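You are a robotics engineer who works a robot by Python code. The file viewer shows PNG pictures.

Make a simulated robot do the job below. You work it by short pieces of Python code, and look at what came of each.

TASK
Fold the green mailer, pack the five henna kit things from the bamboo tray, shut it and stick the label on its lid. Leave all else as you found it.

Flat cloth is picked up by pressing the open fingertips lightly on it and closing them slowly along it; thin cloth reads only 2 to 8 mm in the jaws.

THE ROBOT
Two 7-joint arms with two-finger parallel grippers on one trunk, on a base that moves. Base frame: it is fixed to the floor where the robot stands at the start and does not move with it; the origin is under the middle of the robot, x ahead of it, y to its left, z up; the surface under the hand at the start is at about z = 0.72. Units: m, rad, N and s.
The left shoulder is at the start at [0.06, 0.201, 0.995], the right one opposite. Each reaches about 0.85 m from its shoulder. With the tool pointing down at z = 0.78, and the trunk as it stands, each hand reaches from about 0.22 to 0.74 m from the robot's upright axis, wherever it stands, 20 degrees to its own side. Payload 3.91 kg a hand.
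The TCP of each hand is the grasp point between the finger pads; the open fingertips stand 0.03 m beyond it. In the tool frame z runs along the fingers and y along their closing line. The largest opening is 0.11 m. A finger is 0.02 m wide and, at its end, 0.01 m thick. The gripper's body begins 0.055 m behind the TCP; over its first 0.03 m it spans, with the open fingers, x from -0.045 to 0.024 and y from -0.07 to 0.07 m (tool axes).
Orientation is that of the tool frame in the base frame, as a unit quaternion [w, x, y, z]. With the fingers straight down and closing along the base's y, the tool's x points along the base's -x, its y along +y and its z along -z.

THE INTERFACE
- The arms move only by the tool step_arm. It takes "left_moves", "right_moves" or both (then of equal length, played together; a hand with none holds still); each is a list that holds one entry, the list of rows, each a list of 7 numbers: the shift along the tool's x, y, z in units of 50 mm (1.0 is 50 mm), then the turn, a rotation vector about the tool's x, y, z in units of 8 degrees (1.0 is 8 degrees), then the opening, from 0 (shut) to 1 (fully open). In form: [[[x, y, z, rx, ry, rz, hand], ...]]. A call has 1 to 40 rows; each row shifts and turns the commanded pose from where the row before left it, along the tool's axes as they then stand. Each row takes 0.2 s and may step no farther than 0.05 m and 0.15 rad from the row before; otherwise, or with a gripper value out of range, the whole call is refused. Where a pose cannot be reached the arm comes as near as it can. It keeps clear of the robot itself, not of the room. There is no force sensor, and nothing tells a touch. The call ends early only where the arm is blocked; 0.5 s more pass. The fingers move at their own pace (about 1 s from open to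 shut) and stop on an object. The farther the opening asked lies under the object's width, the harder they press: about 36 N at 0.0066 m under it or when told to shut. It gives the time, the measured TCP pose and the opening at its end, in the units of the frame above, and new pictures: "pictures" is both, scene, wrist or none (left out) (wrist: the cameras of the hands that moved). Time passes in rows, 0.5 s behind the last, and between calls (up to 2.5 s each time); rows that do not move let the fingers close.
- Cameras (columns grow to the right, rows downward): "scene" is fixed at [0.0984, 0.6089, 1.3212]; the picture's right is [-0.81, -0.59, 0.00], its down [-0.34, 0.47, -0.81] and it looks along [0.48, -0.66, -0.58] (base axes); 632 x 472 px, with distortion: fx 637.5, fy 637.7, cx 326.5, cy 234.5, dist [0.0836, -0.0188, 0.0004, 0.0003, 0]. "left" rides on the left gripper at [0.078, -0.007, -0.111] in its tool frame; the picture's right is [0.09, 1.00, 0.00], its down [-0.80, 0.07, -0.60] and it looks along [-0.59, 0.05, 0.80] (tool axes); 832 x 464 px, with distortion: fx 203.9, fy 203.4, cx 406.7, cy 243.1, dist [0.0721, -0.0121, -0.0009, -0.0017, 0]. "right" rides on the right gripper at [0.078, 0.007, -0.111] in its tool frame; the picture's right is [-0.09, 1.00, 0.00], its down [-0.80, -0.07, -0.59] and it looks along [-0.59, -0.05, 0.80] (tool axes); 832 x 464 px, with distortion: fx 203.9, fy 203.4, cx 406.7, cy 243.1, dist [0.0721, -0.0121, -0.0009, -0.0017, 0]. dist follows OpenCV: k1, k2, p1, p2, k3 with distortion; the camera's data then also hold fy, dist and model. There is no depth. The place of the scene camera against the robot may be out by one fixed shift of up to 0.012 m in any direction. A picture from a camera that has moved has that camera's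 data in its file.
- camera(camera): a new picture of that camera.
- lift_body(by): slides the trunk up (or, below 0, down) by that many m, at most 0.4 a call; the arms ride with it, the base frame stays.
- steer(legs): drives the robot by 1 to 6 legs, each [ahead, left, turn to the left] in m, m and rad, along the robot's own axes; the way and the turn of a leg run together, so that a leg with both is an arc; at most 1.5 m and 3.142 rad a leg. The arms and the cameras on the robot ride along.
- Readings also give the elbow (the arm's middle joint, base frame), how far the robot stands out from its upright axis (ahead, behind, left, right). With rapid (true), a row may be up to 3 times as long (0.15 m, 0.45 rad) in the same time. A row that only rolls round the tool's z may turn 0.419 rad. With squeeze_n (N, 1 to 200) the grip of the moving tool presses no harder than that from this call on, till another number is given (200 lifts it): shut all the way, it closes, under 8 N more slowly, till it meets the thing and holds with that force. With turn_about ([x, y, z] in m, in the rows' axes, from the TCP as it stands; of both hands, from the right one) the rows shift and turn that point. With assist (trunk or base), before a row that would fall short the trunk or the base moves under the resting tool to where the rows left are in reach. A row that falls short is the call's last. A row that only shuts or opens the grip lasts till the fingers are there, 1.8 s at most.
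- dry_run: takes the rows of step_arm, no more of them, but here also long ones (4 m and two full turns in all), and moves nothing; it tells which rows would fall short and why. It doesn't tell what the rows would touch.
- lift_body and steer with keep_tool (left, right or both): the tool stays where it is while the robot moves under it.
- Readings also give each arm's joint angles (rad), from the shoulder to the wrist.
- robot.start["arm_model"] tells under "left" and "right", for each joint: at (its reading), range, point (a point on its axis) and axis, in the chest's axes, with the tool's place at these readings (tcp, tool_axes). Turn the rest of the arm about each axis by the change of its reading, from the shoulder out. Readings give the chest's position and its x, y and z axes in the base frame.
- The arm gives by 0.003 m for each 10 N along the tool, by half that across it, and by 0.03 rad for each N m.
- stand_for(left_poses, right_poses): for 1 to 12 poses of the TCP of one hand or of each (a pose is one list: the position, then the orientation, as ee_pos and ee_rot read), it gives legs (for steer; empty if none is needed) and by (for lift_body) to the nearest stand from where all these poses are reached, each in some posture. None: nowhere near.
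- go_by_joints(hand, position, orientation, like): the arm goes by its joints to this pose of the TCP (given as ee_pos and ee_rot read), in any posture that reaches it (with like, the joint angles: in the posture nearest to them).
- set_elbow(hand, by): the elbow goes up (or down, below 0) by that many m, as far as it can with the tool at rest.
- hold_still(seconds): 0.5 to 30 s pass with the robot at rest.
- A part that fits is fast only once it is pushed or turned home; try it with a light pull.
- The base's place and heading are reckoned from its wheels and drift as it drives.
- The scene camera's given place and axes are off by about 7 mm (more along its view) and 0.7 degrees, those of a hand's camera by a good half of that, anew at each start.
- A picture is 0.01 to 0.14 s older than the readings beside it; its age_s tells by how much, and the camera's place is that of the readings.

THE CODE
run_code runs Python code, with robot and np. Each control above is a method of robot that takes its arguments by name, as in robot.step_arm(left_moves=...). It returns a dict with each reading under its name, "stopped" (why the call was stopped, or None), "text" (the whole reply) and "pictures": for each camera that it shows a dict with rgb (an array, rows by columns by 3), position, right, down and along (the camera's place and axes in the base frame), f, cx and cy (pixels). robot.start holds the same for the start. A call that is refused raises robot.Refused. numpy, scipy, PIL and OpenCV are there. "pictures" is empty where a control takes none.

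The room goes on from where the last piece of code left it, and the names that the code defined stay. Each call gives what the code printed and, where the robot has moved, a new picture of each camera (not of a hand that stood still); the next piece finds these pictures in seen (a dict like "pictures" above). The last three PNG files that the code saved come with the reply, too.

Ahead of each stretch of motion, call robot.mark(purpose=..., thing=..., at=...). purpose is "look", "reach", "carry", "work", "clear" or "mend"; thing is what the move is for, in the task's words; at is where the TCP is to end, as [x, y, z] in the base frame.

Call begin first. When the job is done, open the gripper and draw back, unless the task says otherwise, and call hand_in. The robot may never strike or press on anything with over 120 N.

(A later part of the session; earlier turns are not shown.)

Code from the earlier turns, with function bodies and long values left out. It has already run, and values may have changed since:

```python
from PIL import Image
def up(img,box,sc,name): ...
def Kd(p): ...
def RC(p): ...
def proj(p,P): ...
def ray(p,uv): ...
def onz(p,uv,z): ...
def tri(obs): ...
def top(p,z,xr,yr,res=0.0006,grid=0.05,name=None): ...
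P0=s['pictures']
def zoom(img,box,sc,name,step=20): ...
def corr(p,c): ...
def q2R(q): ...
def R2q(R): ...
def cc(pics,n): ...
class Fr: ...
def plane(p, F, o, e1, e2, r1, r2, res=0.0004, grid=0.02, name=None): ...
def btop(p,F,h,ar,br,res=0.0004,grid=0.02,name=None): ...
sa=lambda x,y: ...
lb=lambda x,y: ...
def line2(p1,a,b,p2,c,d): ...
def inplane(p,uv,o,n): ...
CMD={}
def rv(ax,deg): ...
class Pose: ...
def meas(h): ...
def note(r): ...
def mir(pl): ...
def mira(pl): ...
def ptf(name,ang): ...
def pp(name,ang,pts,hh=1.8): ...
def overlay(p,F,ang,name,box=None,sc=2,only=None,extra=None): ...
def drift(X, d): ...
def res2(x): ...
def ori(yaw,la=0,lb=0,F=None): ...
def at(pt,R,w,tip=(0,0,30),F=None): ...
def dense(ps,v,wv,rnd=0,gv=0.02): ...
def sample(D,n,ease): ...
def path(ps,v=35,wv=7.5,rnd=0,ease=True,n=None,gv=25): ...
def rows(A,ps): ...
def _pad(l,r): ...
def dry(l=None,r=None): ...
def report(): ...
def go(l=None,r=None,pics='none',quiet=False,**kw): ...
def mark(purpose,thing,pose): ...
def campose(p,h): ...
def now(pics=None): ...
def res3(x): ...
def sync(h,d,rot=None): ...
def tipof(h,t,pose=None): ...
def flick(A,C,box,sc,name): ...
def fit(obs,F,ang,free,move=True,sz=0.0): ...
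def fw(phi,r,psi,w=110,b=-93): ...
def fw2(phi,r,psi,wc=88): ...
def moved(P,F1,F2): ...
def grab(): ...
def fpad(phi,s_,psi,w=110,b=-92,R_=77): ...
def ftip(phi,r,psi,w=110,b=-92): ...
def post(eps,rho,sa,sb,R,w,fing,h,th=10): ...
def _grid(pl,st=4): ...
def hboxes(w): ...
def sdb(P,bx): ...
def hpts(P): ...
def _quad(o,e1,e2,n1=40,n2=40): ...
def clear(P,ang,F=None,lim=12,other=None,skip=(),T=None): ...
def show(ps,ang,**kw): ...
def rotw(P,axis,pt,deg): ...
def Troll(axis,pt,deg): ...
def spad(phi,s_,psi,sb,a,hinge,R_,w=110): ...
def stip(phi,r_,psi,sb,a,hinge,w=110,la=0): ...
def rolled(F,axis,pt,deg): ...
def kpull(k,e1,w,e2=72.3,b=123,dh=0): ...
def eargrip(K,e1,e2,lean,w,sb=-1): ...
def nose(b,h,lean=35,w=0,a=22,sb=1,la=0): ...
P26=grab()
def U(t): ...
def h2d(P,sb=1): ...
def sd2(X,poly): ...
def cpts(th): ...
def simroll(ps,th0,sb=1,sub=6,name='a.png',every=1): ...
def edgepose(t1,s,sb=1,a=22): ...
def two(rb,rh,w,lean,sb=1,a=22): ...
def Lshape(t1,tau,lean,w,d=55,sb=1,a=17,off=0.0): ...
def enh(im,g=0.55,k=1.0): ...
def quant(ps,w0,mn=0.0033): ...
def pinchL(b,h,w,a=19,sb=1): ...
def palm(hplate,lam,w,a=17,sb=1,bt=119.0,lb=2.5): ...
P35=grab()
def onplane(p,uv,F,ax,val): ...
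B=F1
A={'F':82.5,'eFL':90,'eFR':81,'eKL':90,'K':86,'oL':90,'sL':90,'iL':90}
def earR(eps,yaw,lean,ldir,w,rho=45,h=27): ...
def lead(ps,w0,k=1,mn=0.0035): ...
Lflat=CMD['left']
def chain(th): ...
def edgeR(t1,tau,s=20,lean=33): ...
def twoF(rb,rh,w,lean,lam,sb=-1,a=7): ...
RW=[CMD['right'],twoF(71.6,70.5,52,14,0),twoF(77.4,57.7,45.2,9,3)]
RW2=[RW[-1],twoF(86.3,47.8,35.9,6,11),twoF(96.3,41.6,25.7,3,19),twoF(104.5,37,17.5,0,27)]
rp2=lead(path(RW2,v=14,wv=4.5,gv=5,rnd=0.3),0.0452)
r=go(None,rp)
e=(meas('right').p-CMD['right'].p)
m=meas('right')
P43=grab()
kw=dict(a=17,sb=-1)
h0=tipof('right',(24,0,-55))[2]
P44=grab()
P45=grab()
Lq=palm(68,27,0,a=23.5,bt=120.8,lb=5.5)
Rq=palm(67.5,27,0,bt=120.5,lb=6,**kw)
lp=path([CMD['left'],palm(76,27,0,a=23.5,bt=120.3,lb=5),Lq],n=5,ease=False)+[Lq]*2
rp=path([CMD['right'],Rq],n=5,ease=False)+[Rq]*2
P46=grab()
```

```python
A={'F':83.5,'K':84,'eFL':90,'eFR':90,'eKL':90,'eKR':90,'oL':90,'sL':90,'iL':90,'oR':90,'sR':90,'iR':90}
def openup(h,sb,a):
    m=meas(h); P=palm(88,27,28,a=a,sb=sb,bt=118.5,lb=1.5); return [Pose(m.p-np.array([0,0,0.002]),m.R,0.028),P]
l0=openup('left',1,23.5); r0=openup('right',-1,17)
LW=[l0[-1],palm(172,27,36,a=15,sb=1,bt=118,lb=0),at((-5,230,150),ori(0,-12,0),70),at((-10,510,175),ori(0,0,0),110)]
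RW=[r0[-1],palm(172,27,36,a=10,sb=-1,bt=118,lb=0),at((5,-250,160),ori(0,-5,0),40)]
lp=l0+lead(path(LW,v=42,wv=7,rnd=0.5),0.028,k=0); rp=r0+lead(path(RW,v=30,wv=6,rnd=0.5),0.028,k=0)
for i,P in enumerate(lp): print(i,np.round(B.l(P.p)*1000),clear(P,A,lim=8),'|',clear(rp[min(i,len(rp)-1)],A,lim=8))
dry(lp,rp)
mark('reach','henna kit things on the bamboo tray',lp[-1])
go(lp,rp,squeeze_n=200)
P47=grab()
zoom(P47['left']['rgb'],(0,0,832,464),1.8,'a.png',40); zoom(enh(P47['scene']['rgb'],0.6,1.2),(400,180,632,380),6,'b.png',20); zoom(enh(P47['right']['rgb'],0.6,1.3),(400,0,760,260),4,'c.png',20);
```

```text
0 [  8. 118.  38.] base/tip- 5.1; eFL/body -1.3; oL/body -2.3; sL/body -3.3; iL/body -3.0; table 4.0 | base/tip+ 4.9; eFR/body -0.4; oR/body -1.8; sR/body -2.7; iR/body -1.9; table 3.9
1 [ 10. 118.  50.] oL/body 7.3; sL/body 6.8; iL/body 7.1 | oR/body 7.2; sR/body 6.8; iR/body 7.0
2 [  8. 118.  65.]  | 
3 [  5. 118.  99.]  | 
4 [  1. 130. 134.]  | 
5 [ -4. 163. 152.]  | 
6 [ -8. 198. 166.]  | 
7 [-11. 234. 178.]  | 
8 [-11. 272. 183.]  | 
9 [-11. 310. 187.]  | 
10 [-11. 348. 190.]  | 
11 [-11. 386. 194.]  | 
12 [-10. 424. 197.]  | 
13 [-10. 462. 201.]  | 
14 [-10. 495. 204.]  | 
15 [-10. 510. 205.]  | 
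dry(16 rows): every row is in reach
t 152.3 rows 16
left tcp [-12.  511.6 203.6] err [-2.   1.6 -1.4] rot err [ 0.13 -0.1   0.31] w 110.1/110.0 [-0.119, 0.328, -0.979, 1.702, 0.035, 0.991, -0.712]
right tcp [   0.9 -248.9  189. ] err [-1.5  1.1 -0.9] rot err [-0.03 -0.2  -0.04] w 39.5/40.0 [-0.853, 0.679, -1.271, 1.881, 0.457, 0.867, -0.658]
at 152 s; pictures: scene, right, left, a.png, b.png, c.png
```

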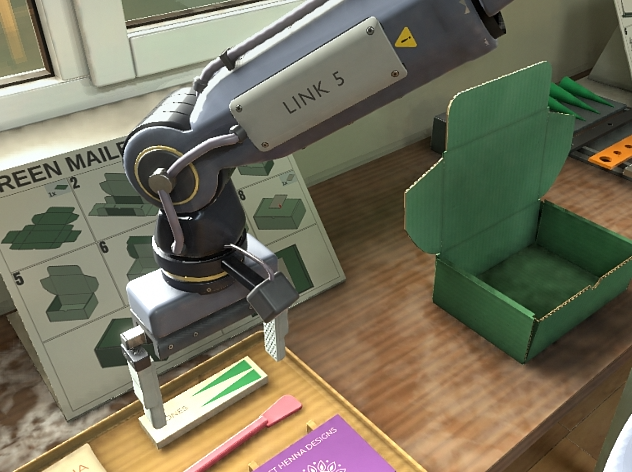

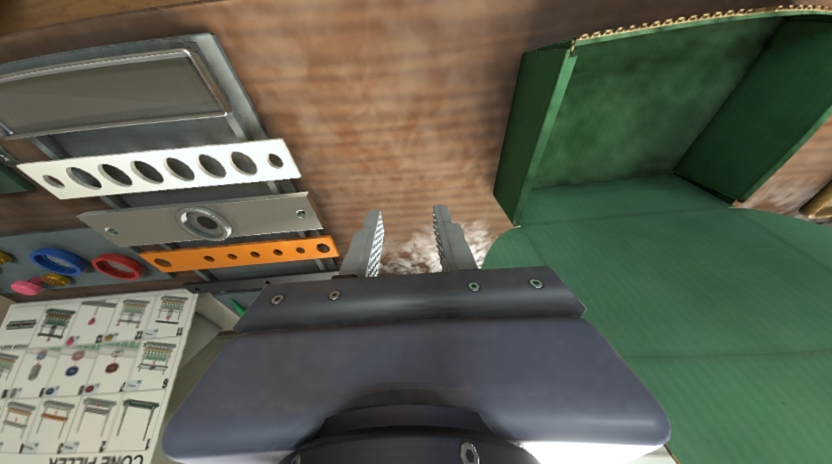

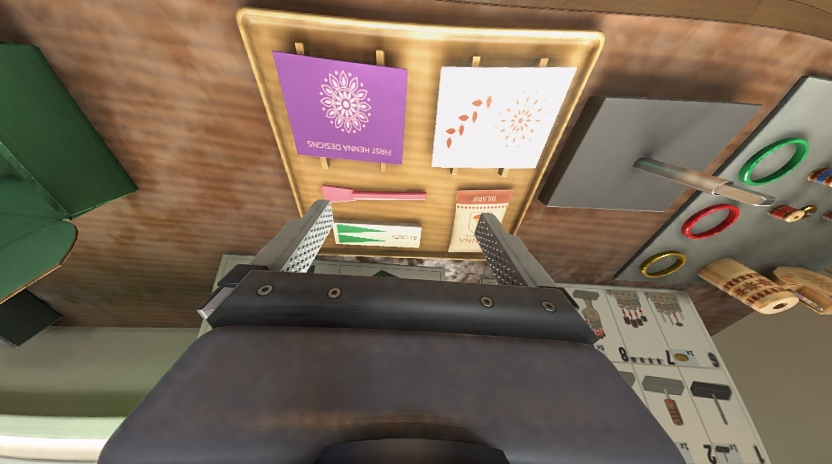

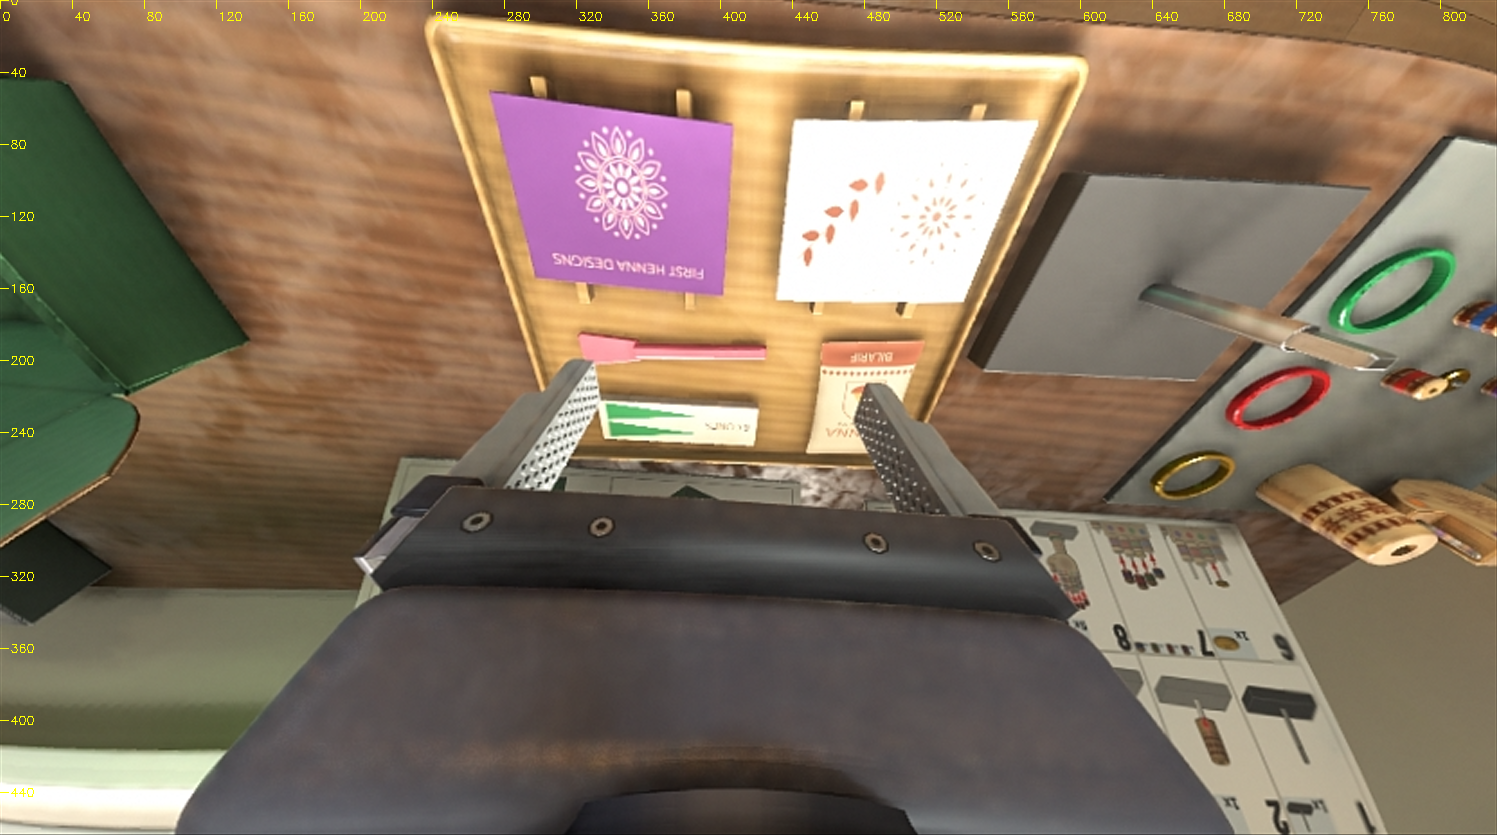

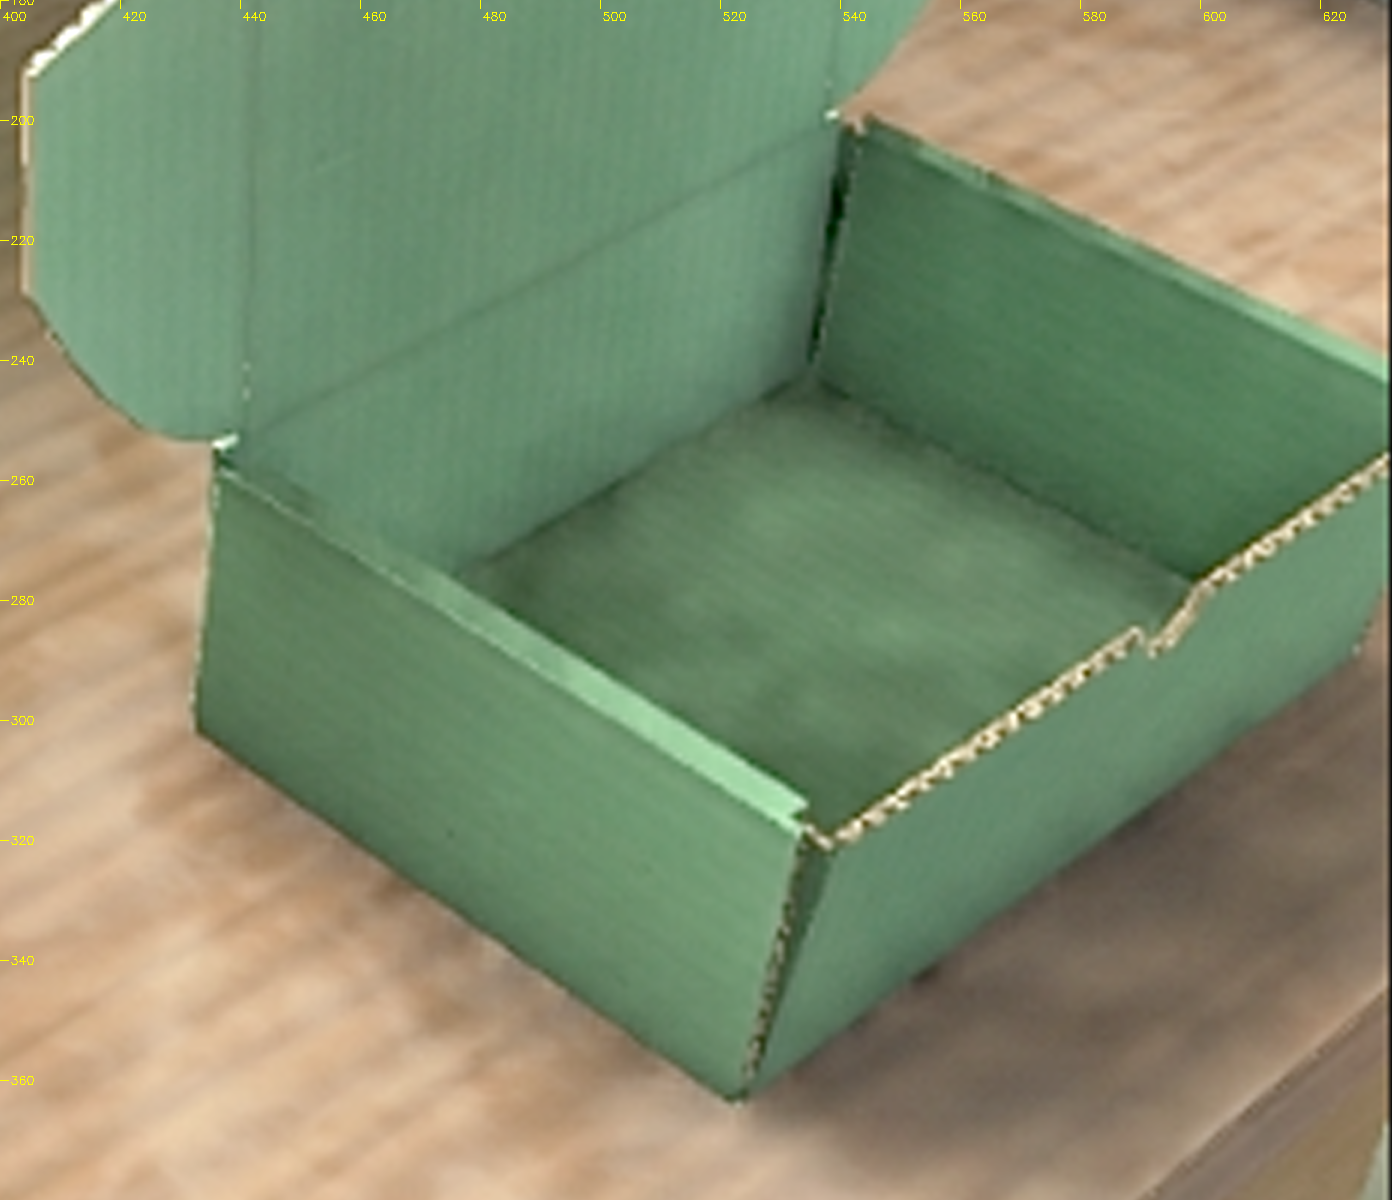

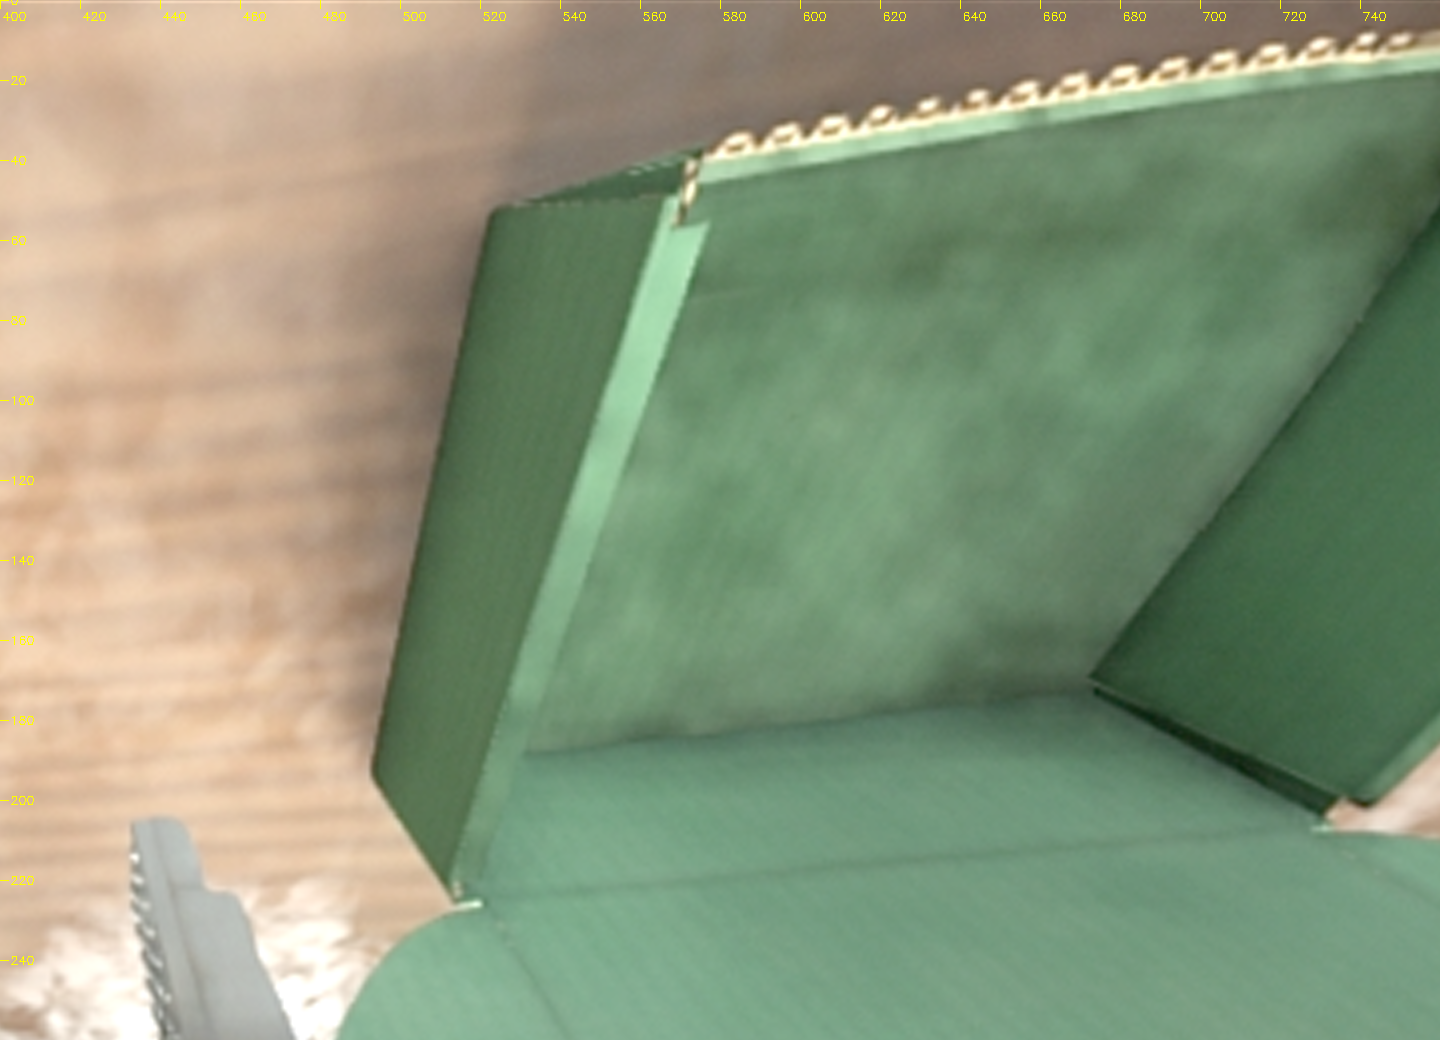

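```python
Lc=cc(P47,'left'); S=cc(P47,'scene'); L0c=cc(P0,'left'); S0=cc(P0,'scene')
plane(Lc,B,(0,0,0.021),(1,0,0),(0,1,0),(-0.17,0.23),(0.33,0.80),res=0.0004,grid=0.02,name='a.png')
zoom(Lc['rgb'],(230,0,610,270),4,'b.png',20)
ims=[]
for nm in ('P35','P38','P26'):
    ims.append(zoom(enh(globals()[nm]['left']['rgb'],0.8),(560,100,832,300),3,None,20))
Image.fromarray(np.vstack(ims)).save('c.png')
```

```text
at 152 s; pictures: a.png, b.png, c.png
```

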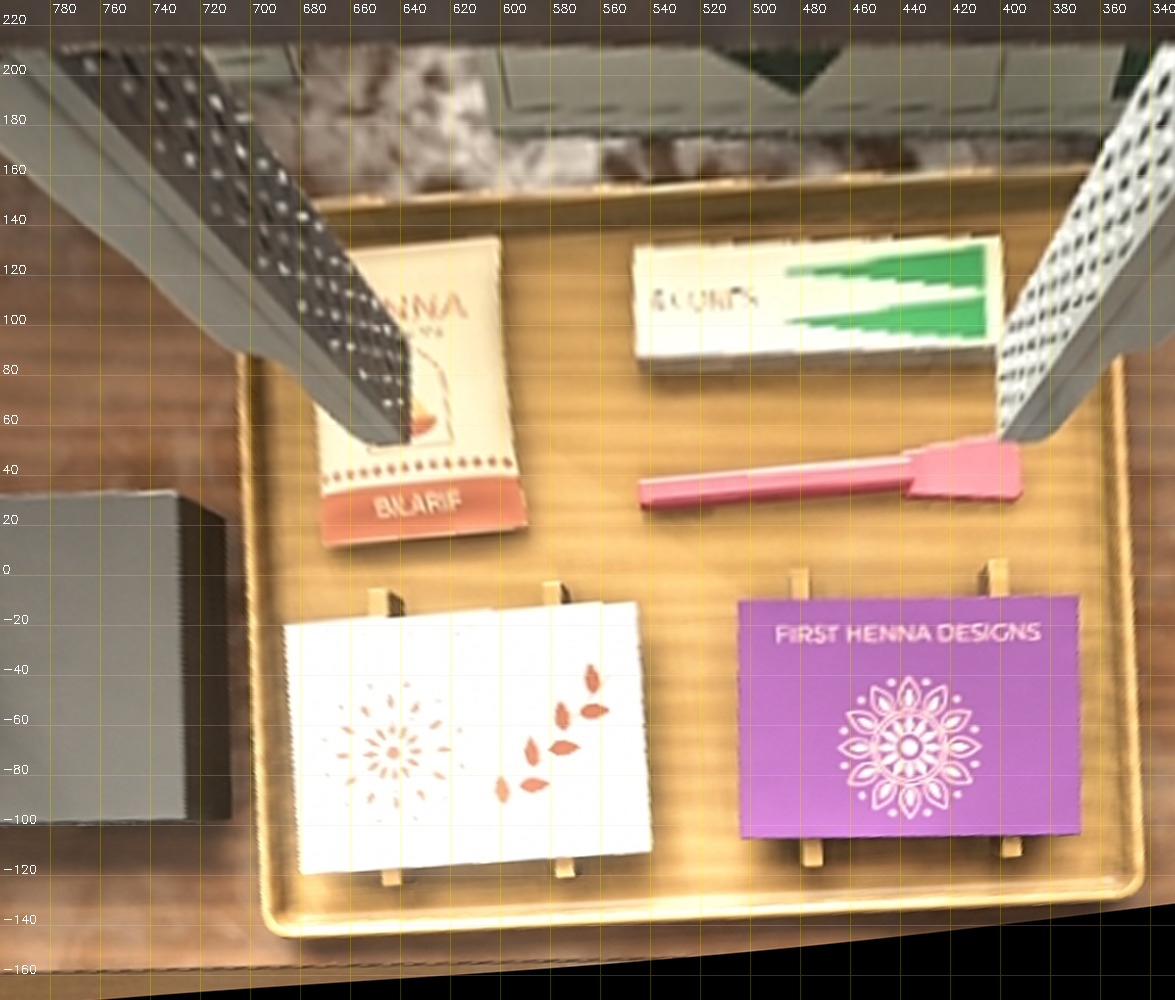

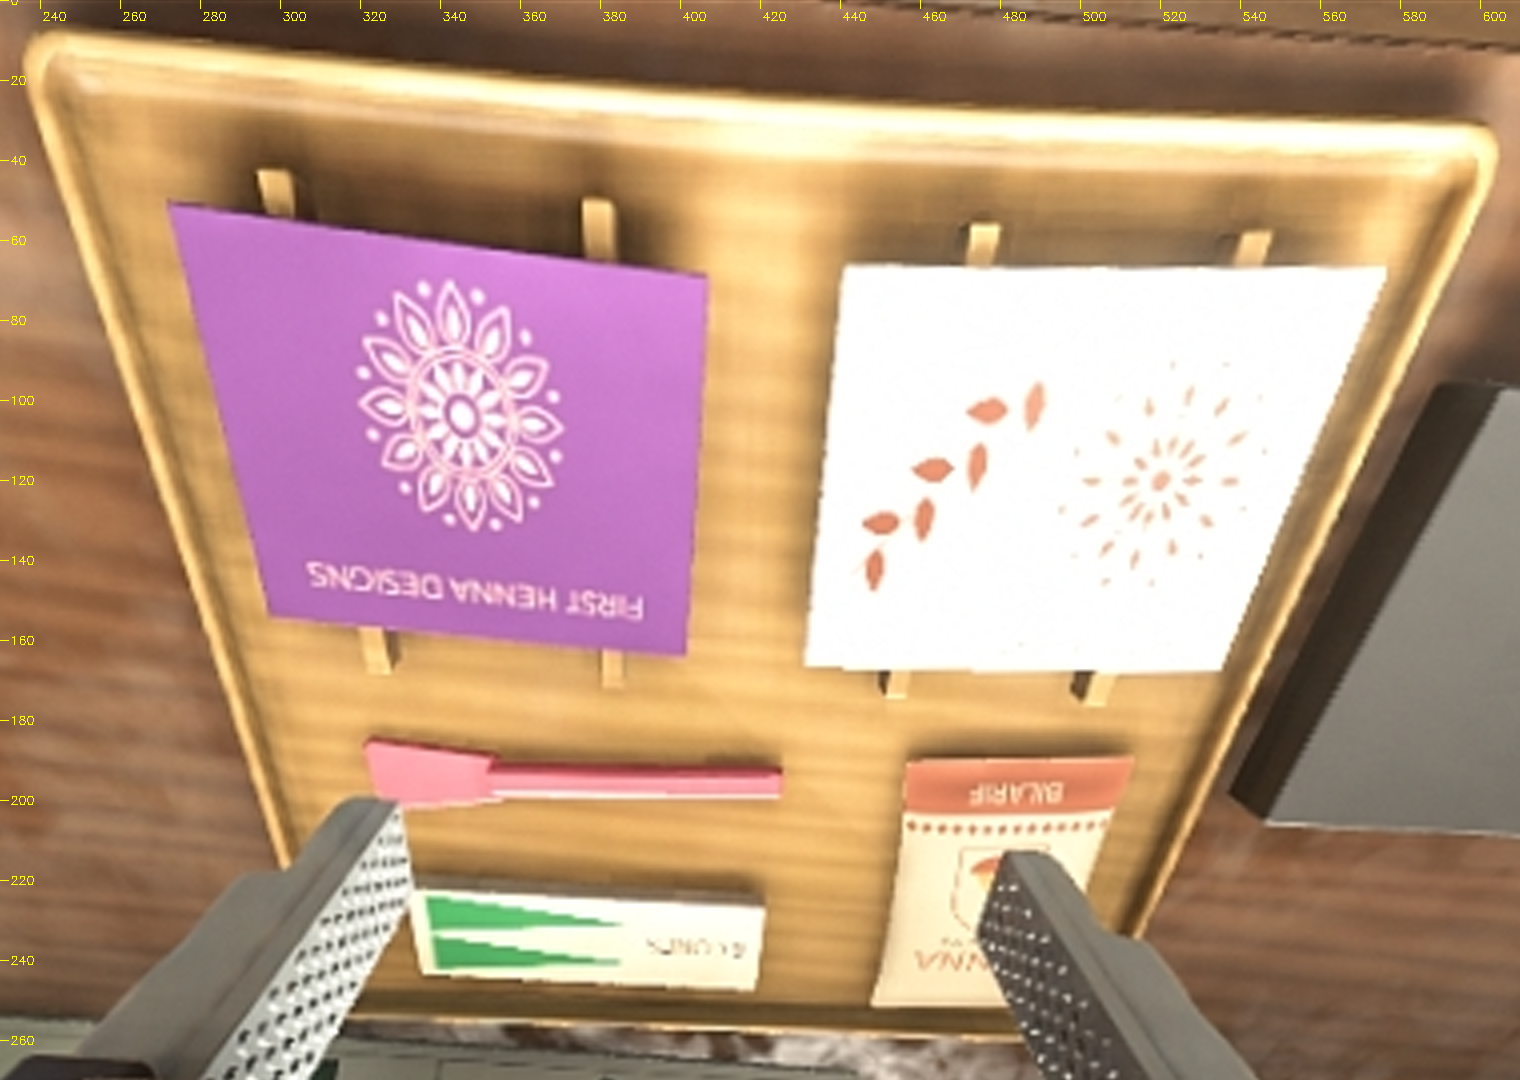

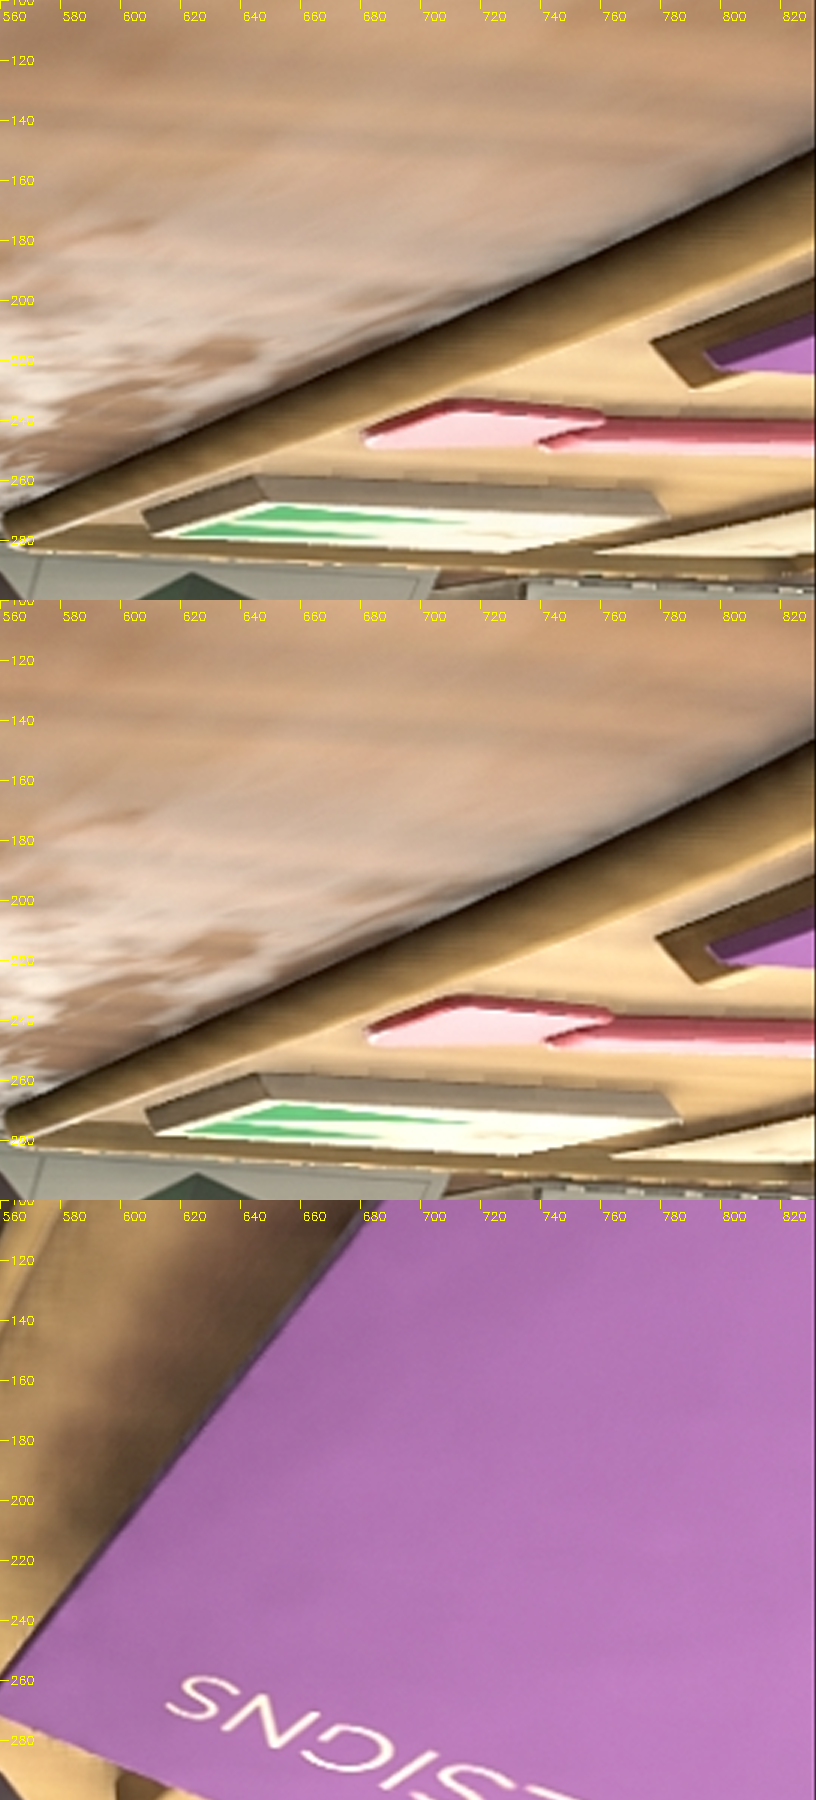

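```python
L35=cc(P35,'left'); L26=cc(P26,'left')
T={}
for nm,obs_ in [('book BR',[(Lc,(297,154)),(L0c,(680,32.5)),(S0,(339,414.5)),(L35,(800,223.5))]),
 ('book BL',[(Lc,(401.5,163.5)),(L0c,(775,89))]),
 ('sten BR',[(Lc,(431.3,166)),(L0c,(794,106))]),
 ('cones FRtop',[(Lc,(332.5,222.3)),(L0c,(593,157)),(S0,(267,376)),(L35,(650,267.5))]),
 ('cones FRbot',[(L0c,(589,154.5)),(L35,(645,258.5))]),
 ('cones BRtop',[(Lc,(335.5,243)),(L0c,(566.5,189)),(S0,(247,356)),(L35,(612,279))]),
 ('cones FLtop',[(Lc,(421,226.5)),(L0c,(685,190.5)),(S0,(157,443))]),
 ('cones BLtop',[(Lc,(418.5,247.5)),(L0c,(652,217)),(S0,(138,418))]),
 ('spat end',[(Lc,(425,196)),(L0c,(731,149))]),
 ('spat neck',[(Lc,(353,194.5)),(L0c,(654,124)),(S0,(264,419))]),
 ('pouch FR',[(Lc,(456.5,190.3)),(L0c,(770,151))]),
 ('pouch FL',[(Lc,(513,189)),(L0c,(816,167))]),
 ('pouch BR',[(Lc,(447.7,251)),(L0c,(672,230)),(S0,(88,443)),(L35,(758,284))]),
 ('pouch mid',[(Lc,(484,198)),(L0c,(787,170))]),
 ('rest top',[(Lc,(325,168.5)),(L0c,(680,68)),(L35,(792,229))]),
 ('rest foot',[(L0c,(663,66.5)),(L35,(776,214))])]:
    X,e=tri(obs_); T[nm]=B.l(X)*1000; print(nm,np.round(T[nm],1),np.round(np.array(e)*1000,1))
for nm,uvs,h_ in [('book',[(271.5,50.3),(407,68.7),(401.5,163.5),(297,154)],21),('sten',[(441,66.3),(576.5,66.7),(535.3,167.5),(431.3,166)],19)]:
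    c=np.array([onplane(Lc,uv,B,2,h_) for uv in uvs]); print(nm,np.round(c[:,:2],1).tolist(),np.round(c.mean(0),1),np.round([np.linalg.norm(c[i]-c[i-1]) for i in range(4)],1),np.round([np.degrees(np.arctan2(*(c[1]-c[0])[[0,1]])),np.degrees(np.arctan2(*(c[2]-c[3])[[0,1]]))],1))
```

```text
book BR [ -8.3 370.5  23.7] [0.8 2.3 1.8 1.5]
book BL [ -9.9 505.7  22.2] [1.2 1.2]
sten BR [ -9.2 547.2  19.7] [1.7 1.7]
cones FRtop [ 96.8 398.2  14.8] [0.5 2.2 0.4 2.1]
cones FRbot [ 96.7 399.1   4.6] [1.2 1.2]
cones BRtop [139.9 399.2  15.8] [1.5 2.2 0.8 2. ]
cones FLtop [ 93.3 547.2  13.6] [1.9 2.2 0.3]
cones BLtop [137.6 548.5  14. ] [1.2 0.9 0.4]
spat end [ 39.2 546.3  10.2] [2. 2.]
spat neck [ 48.1 434.7   8.9] [2.2 1.5 0.8]
pouch FR [ 25.6 593.   10.6] [2. 2.]
pouch FL [ 17.1 677.7   9.1] [1.6 1.6]
pouch BR [143.8 605.1  10.5] [1.4 2.1 0.1 1.8]
pouch mid [ 33.5 637.6  13.5] [2.2 2.2]
rest top [  8.1 400.9  18.1] [0.9 1.2 0.6]
rest foot [  8.  397.1   4.7] [1.1 1.1]
book [[-103.7, 368.0], [-105.4, 504.0], [-10.7, 505.1], [-8.0, 368.5]] [-56.9 436.4  21. ] [ 95.7 136.1  94.7 136.7] [-0.7 -1.1]
sten [[-110.5, 539.7], [-119.7, 680.6], [-19.5, 688.1], [-10.6, 546.4]] [-65.1 613.7  19. ] [100.1 141.2 100.5 141.9] [-3.8 -3.6]
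at 152 s; pictures: none, as the robot has not moved
```

```python
sync('left',(-1.0,0.8,-0.7))
def G_(a,b,h,yaw,w,la=0,lb=0): return at((a,b,h),ori(yaw,la,lb),w)
lp=path([CMD['left'],G_(-57,436.4,50,-89.1,110)],v=40,wv=8.2)
dry(lp+[G_(-57,436.4,15.5,-89.1,110),G_(-57,436.4,120,-89.1,110)]+path([G_(-57,436.4,120,-89.1,110),G_(0,0,120,-90,95),G_(0,0,5,-90,95)],v=45))
mark('reach','booklet of the henna kit',G_(-57,436.4,15.5,-89.1,110))
go(lp)
P48=grab(); Lc=cc(P48,'left')
plane(Lc,B,(0,0,0.0225),(1,0,0),(0,1,0),(-0.15,0.06),(0.34,0.56),res=0.0002,grid=0.01,name='a.png');
```

```text
dry(29 rows): every row is in reach
t 155.3 rows 13
left tcp [-58.5 436.1  80.4] err [-1.5 -0.3  0.4] rot err [ 0.02 -0.16 -0.1 ] w 110.1/110.0 [0.202, 0.386, -0.539, 2.094, -0.155, 0.487, -2.014]
right tcp [   0.9 -248.9  188.9] err [-1.5  1.1 -1. ] rot err [-0.03 -0.2  -0.04] w 39.5/40.0 [-0.852, 0.679, -1.269, 1.883, 0.457, 0.866, -0.658]
at 155 s; pictures: scene, left, a.png
```

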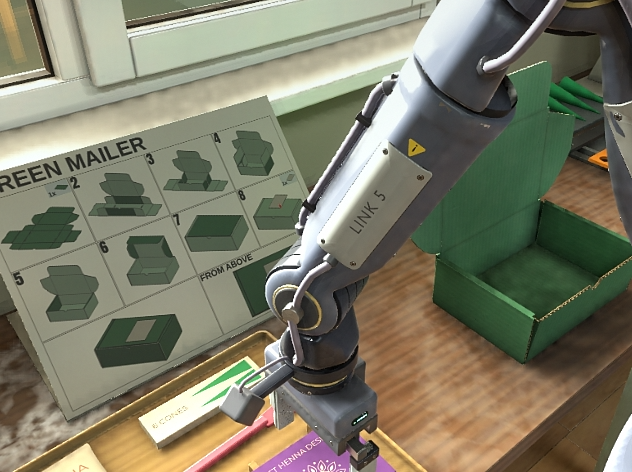

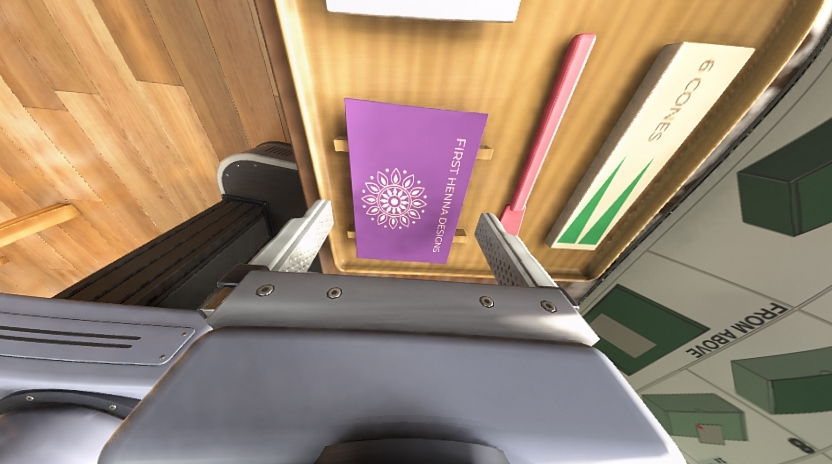

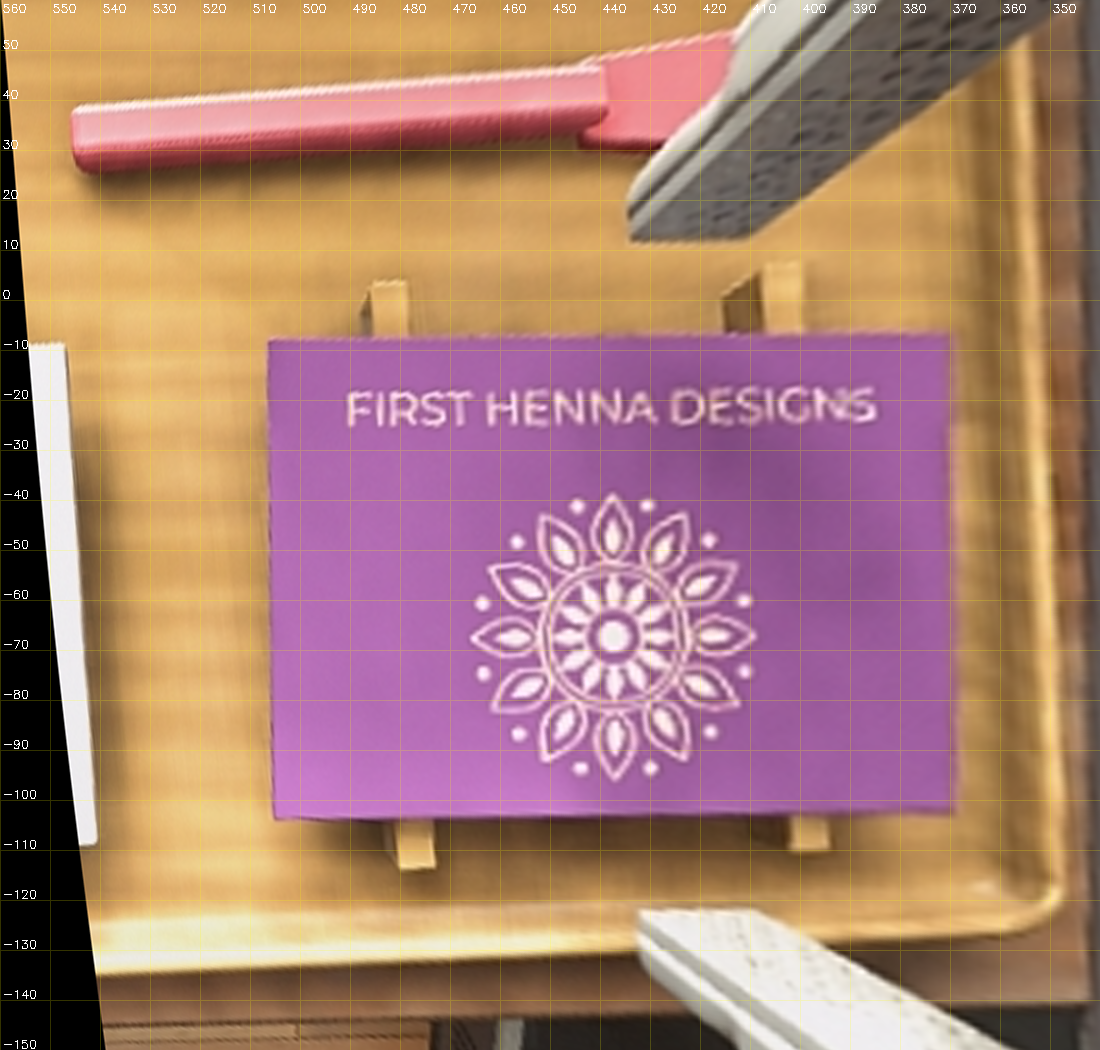

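```python
sync('left',(-1.2,0,0))
Pg=G_(-56.7,436.8,15.5,-89.1,110)
lp=path([CMD['left'],Pg],v=14); 
go(lp+[Pose(Pg.p,Pg.R,0)],squeeze_n=12)
```

```text
t 158.2 rows 6
left tcp [-54.6 435.9  45. ] err [ 2.1 -0.9 -0.5] rot err [ 0.02 -0.16  0.15] w 94.5/0.0 [0.26, 0.499, -0.511, 2.082, -0.086, 0.386, -2.068]
right tcp [   1.  -248.9  188.9] err [-1.4  1.1 -1. ] rot err [-0.03 -0.2  -0.04] w 39.5/40.0 [-0.852, 0.679, -1.271, 1.881, 0.457, 0.866, -0.658]
at 158 s; pictures: scene, left
```

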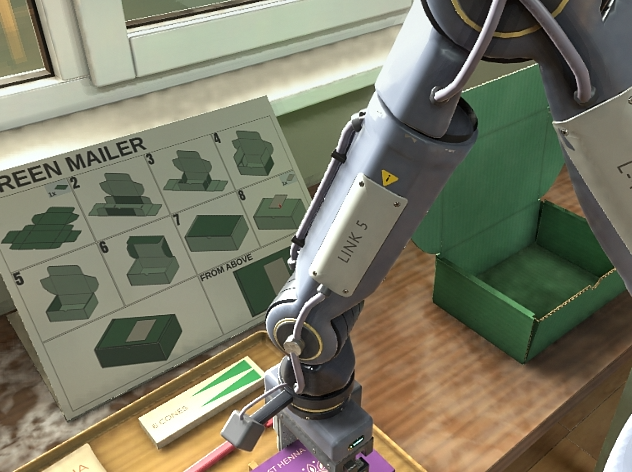

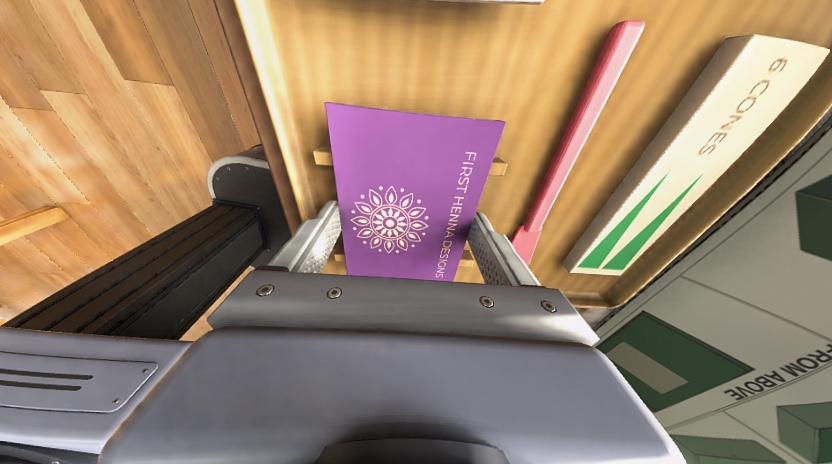

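```python
def S0w(P): return Pose(P.p,P.R,0)
W=[CMD['left'],G_(-56,430,85,-89.1,0),G_(-35,300,112,-89.5,0),G_(-15,130,114,-90,0),G_(-2,8,112,-90,0),G_(0,0,70,-90,0)]
lp=path(W,v=36,rnd=0.5)+path([W[-1],G_(1,0,6,-90,0)],v=18)
for P in lp[4:]:
    Q=Pose(P.p,P.R,0.095); print(np.round(B.l(P.p)*1000),clear(Q,A,lim=14,other=CMD['right']))
lp=path(W+[G_(1,0,6,-90,0)],v=32,rnd=0.45)
mark('carry','booklet of the henna kit',lp[-1])
go(lp)
```

```text
[-43. 350. 132.] 
[-38. 317. 138.] 
[-33. 284. 142.] 
[-29. 251. 143.] 
[-25. 217. 143.] 
[-21. 184. 143.] 
[-17. 150. 144.] 
[-14. 117. 144.] 
[-10.  83. 143.] 
[ -6.  50. 143.] 
[ -3.  17. 137.] 
[ -1.   3. 113.] 
[  0.   0. 100.] 
[ 0. -0. 94.] 
[ 0.  0. 82.] 
[ 1. -0. 68.] 
[ 1. -0. 54.] 
[ 1.  0. 42.] base/tip+ 11.0; table 10.3
[ 1. -0. 36.] base/tip+ 5.2; table 4.5
t 163.5 rows 21
left tcp [ 3.2 -0.9 36.7] err [ 2.2 -0.9  0.7] rot err [ 0.2  -0.3   0.23] w 94.5/0.0 [-0.737, 1.033, -0.312, 1.754, -0.068, 0.562, -0.859]
right tcp [   1.7 -250.   188.8] err [-0.7  0.  -1.1] rot err [-0.03 -0.2  -0.04] w 39.5/40.0 [-0.853, 0.679, -1.271, 1.883, 0.457, 0.866, -0.658]
at 164 s; pictures: scene, left
```

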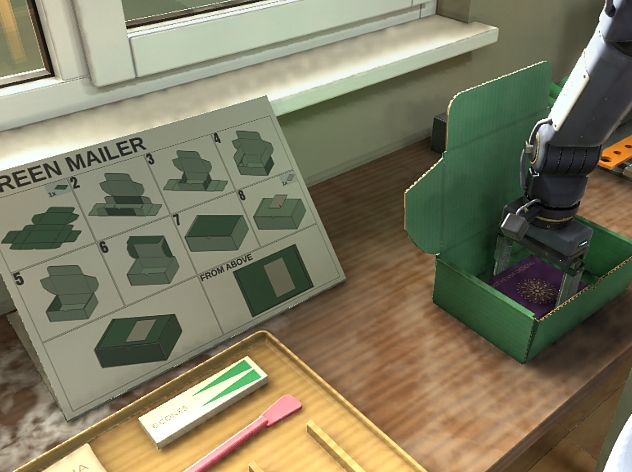

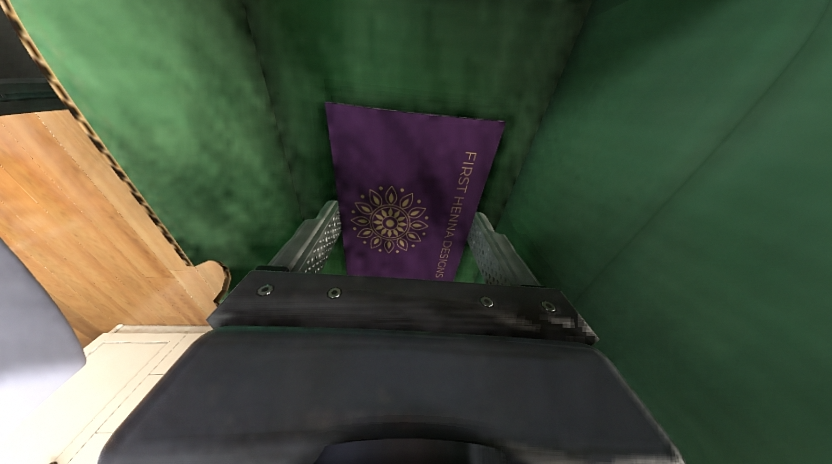

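```python
sync('left',(1.3,-0.4,0))
P_=G_(2.3,0,4.5,-90,0); Po=Pose(P_.p,P_.R,0.106)
mark('clear','booklet of the henna kit',G_(0,5,100,-90,106))
go([P_,Po],quiet=True)
W=[Po,G_(1,0,70,-90,106),G_(-4,25,104,-90,106),G_(-22,150,104,-89,110),G_(-60,560,85,-86.5,110),G_(-65,613.7,48,-86.3,110)]
lp=lead(path(W,v=44,rnd=0.45),0.106,k=0)
mark('reach','stencil sheet of the henna kit',G_(-65,613.7,14.5,-86.3,110))
for P in lp[:9]: print(np.round(B.l(P.p)*1000),clear(P,A,lim=10))
dry(lp); go(lp)
P49=grab(); Lc=cc(P49,'left')
plane(Lc,B,(0,0,0.0197),(1,0,0),(0,1,0),(-0.16,0.16),(0.50,0.72),res=0.00025,grid=0.01,name='a.png');
```

```text
[ 2.  0. 52.] 
[ 1.  2. 89.] 
[ -3.  23. 125.] 
[-10.  64. 134.] 
[-16. 106. 134.] 
[-21. 148. 134.] 
[-26. 190. 132.] 
[-30. 232. 130.] 
[-34. 275. 128.] 
dry(18 rows): every row is in reach
t 168.9 rows 18
left tcp [-66.3 613.7  77.9] err [-1.3  0.  -0.1] rot err [ 0.08 -0.48  0.36] w 110.0/110.0 [0.66, 0.52, -0.496, 1.634, 0.117, 0.724, -2.538]
right tcp [   0.9 -248.7  189.2] err [-1.5  1.3 -0.7] rot err [-0.16 -0.1  -0.05] w 39.5/40.0 [-0.852, 0.681, -1.271, 1.881, 0.457, 0.866, -0.658]
at 169 s; pictures: scene, left, a.png
```

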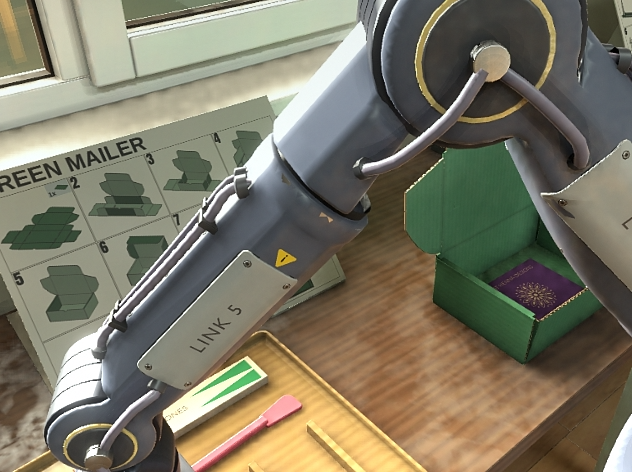

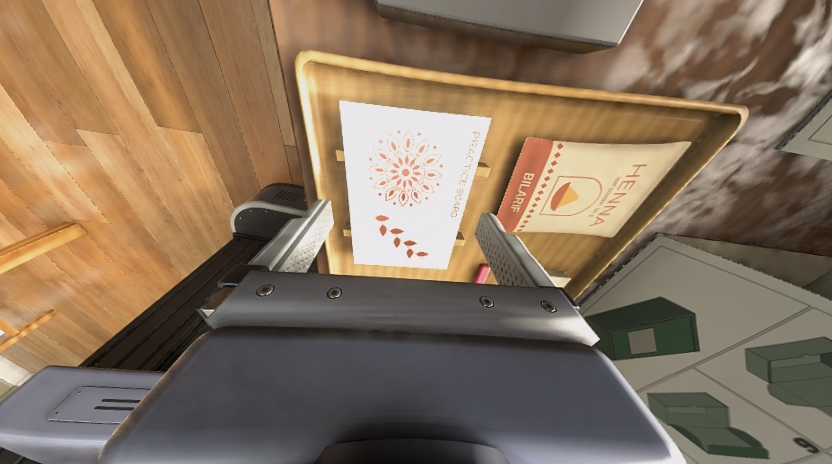

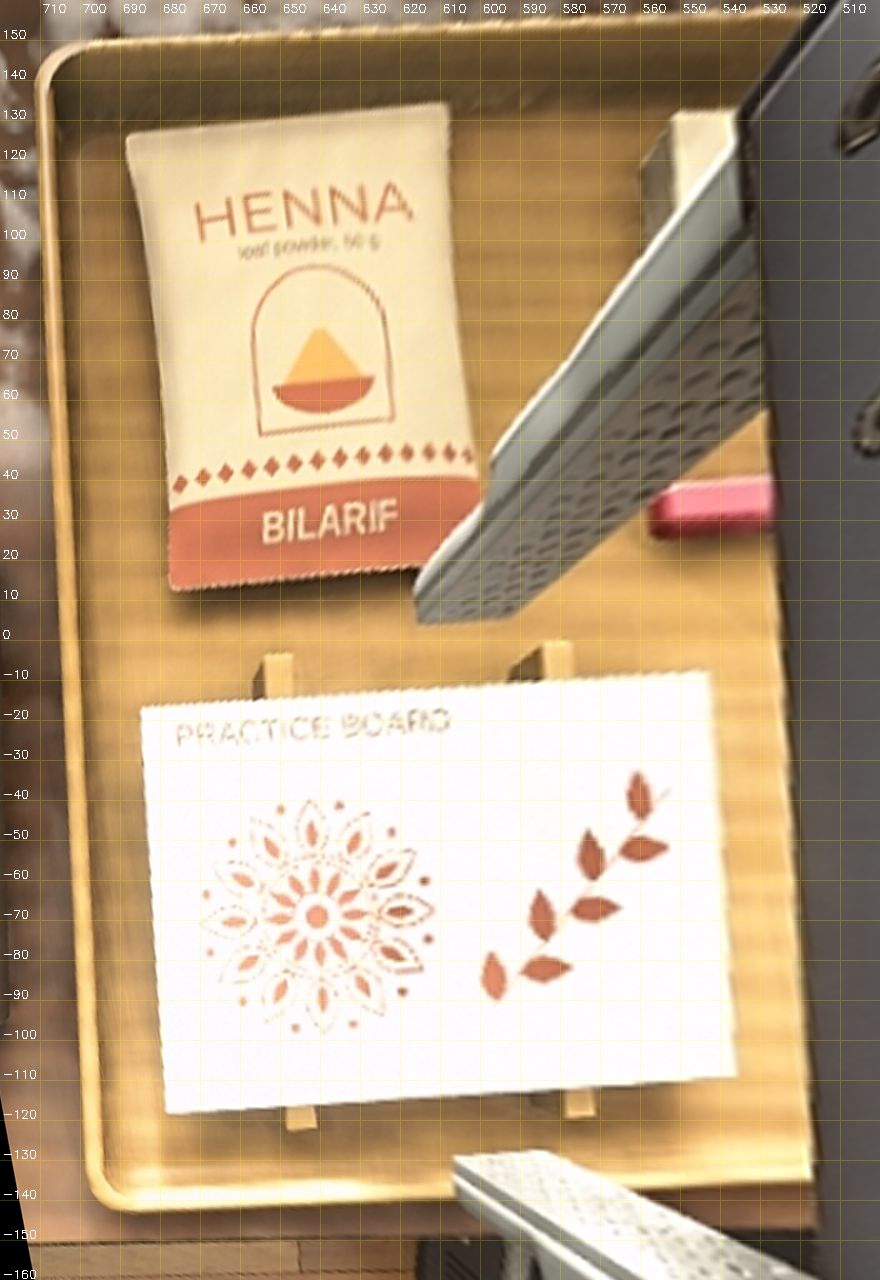

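```python
Pg=G_(-66.2,614,14.8,-86.3,110)
mark('reach','practice board of the henna kit',Pg)
go(path([CMD['left'],Pg],v=13)+[Pose(Pg.p,Pg.R,0)],squeeze_n=12)
```

```text
t 171.8 rows 6
left tcp [-68.2 615.   44.2] err [-2.   1.  -0.6] rot err [-0.02 -0.41  0.45] w 99.4/0.0 [0.707, 0.59, -0.459, 1.634, 0.143, 0.658, -2.56]
right tcp [   0.9 -248.7  189.2] err [-1.5  1.3 -0.7] rot err [-0.16 -0.1  -0.05] w 39.5/40.0 [-0.852, 0.679, -1.271, 1.881, 0.457, 0.866, -0.658]
at 172 s; pictures: scene, left
```

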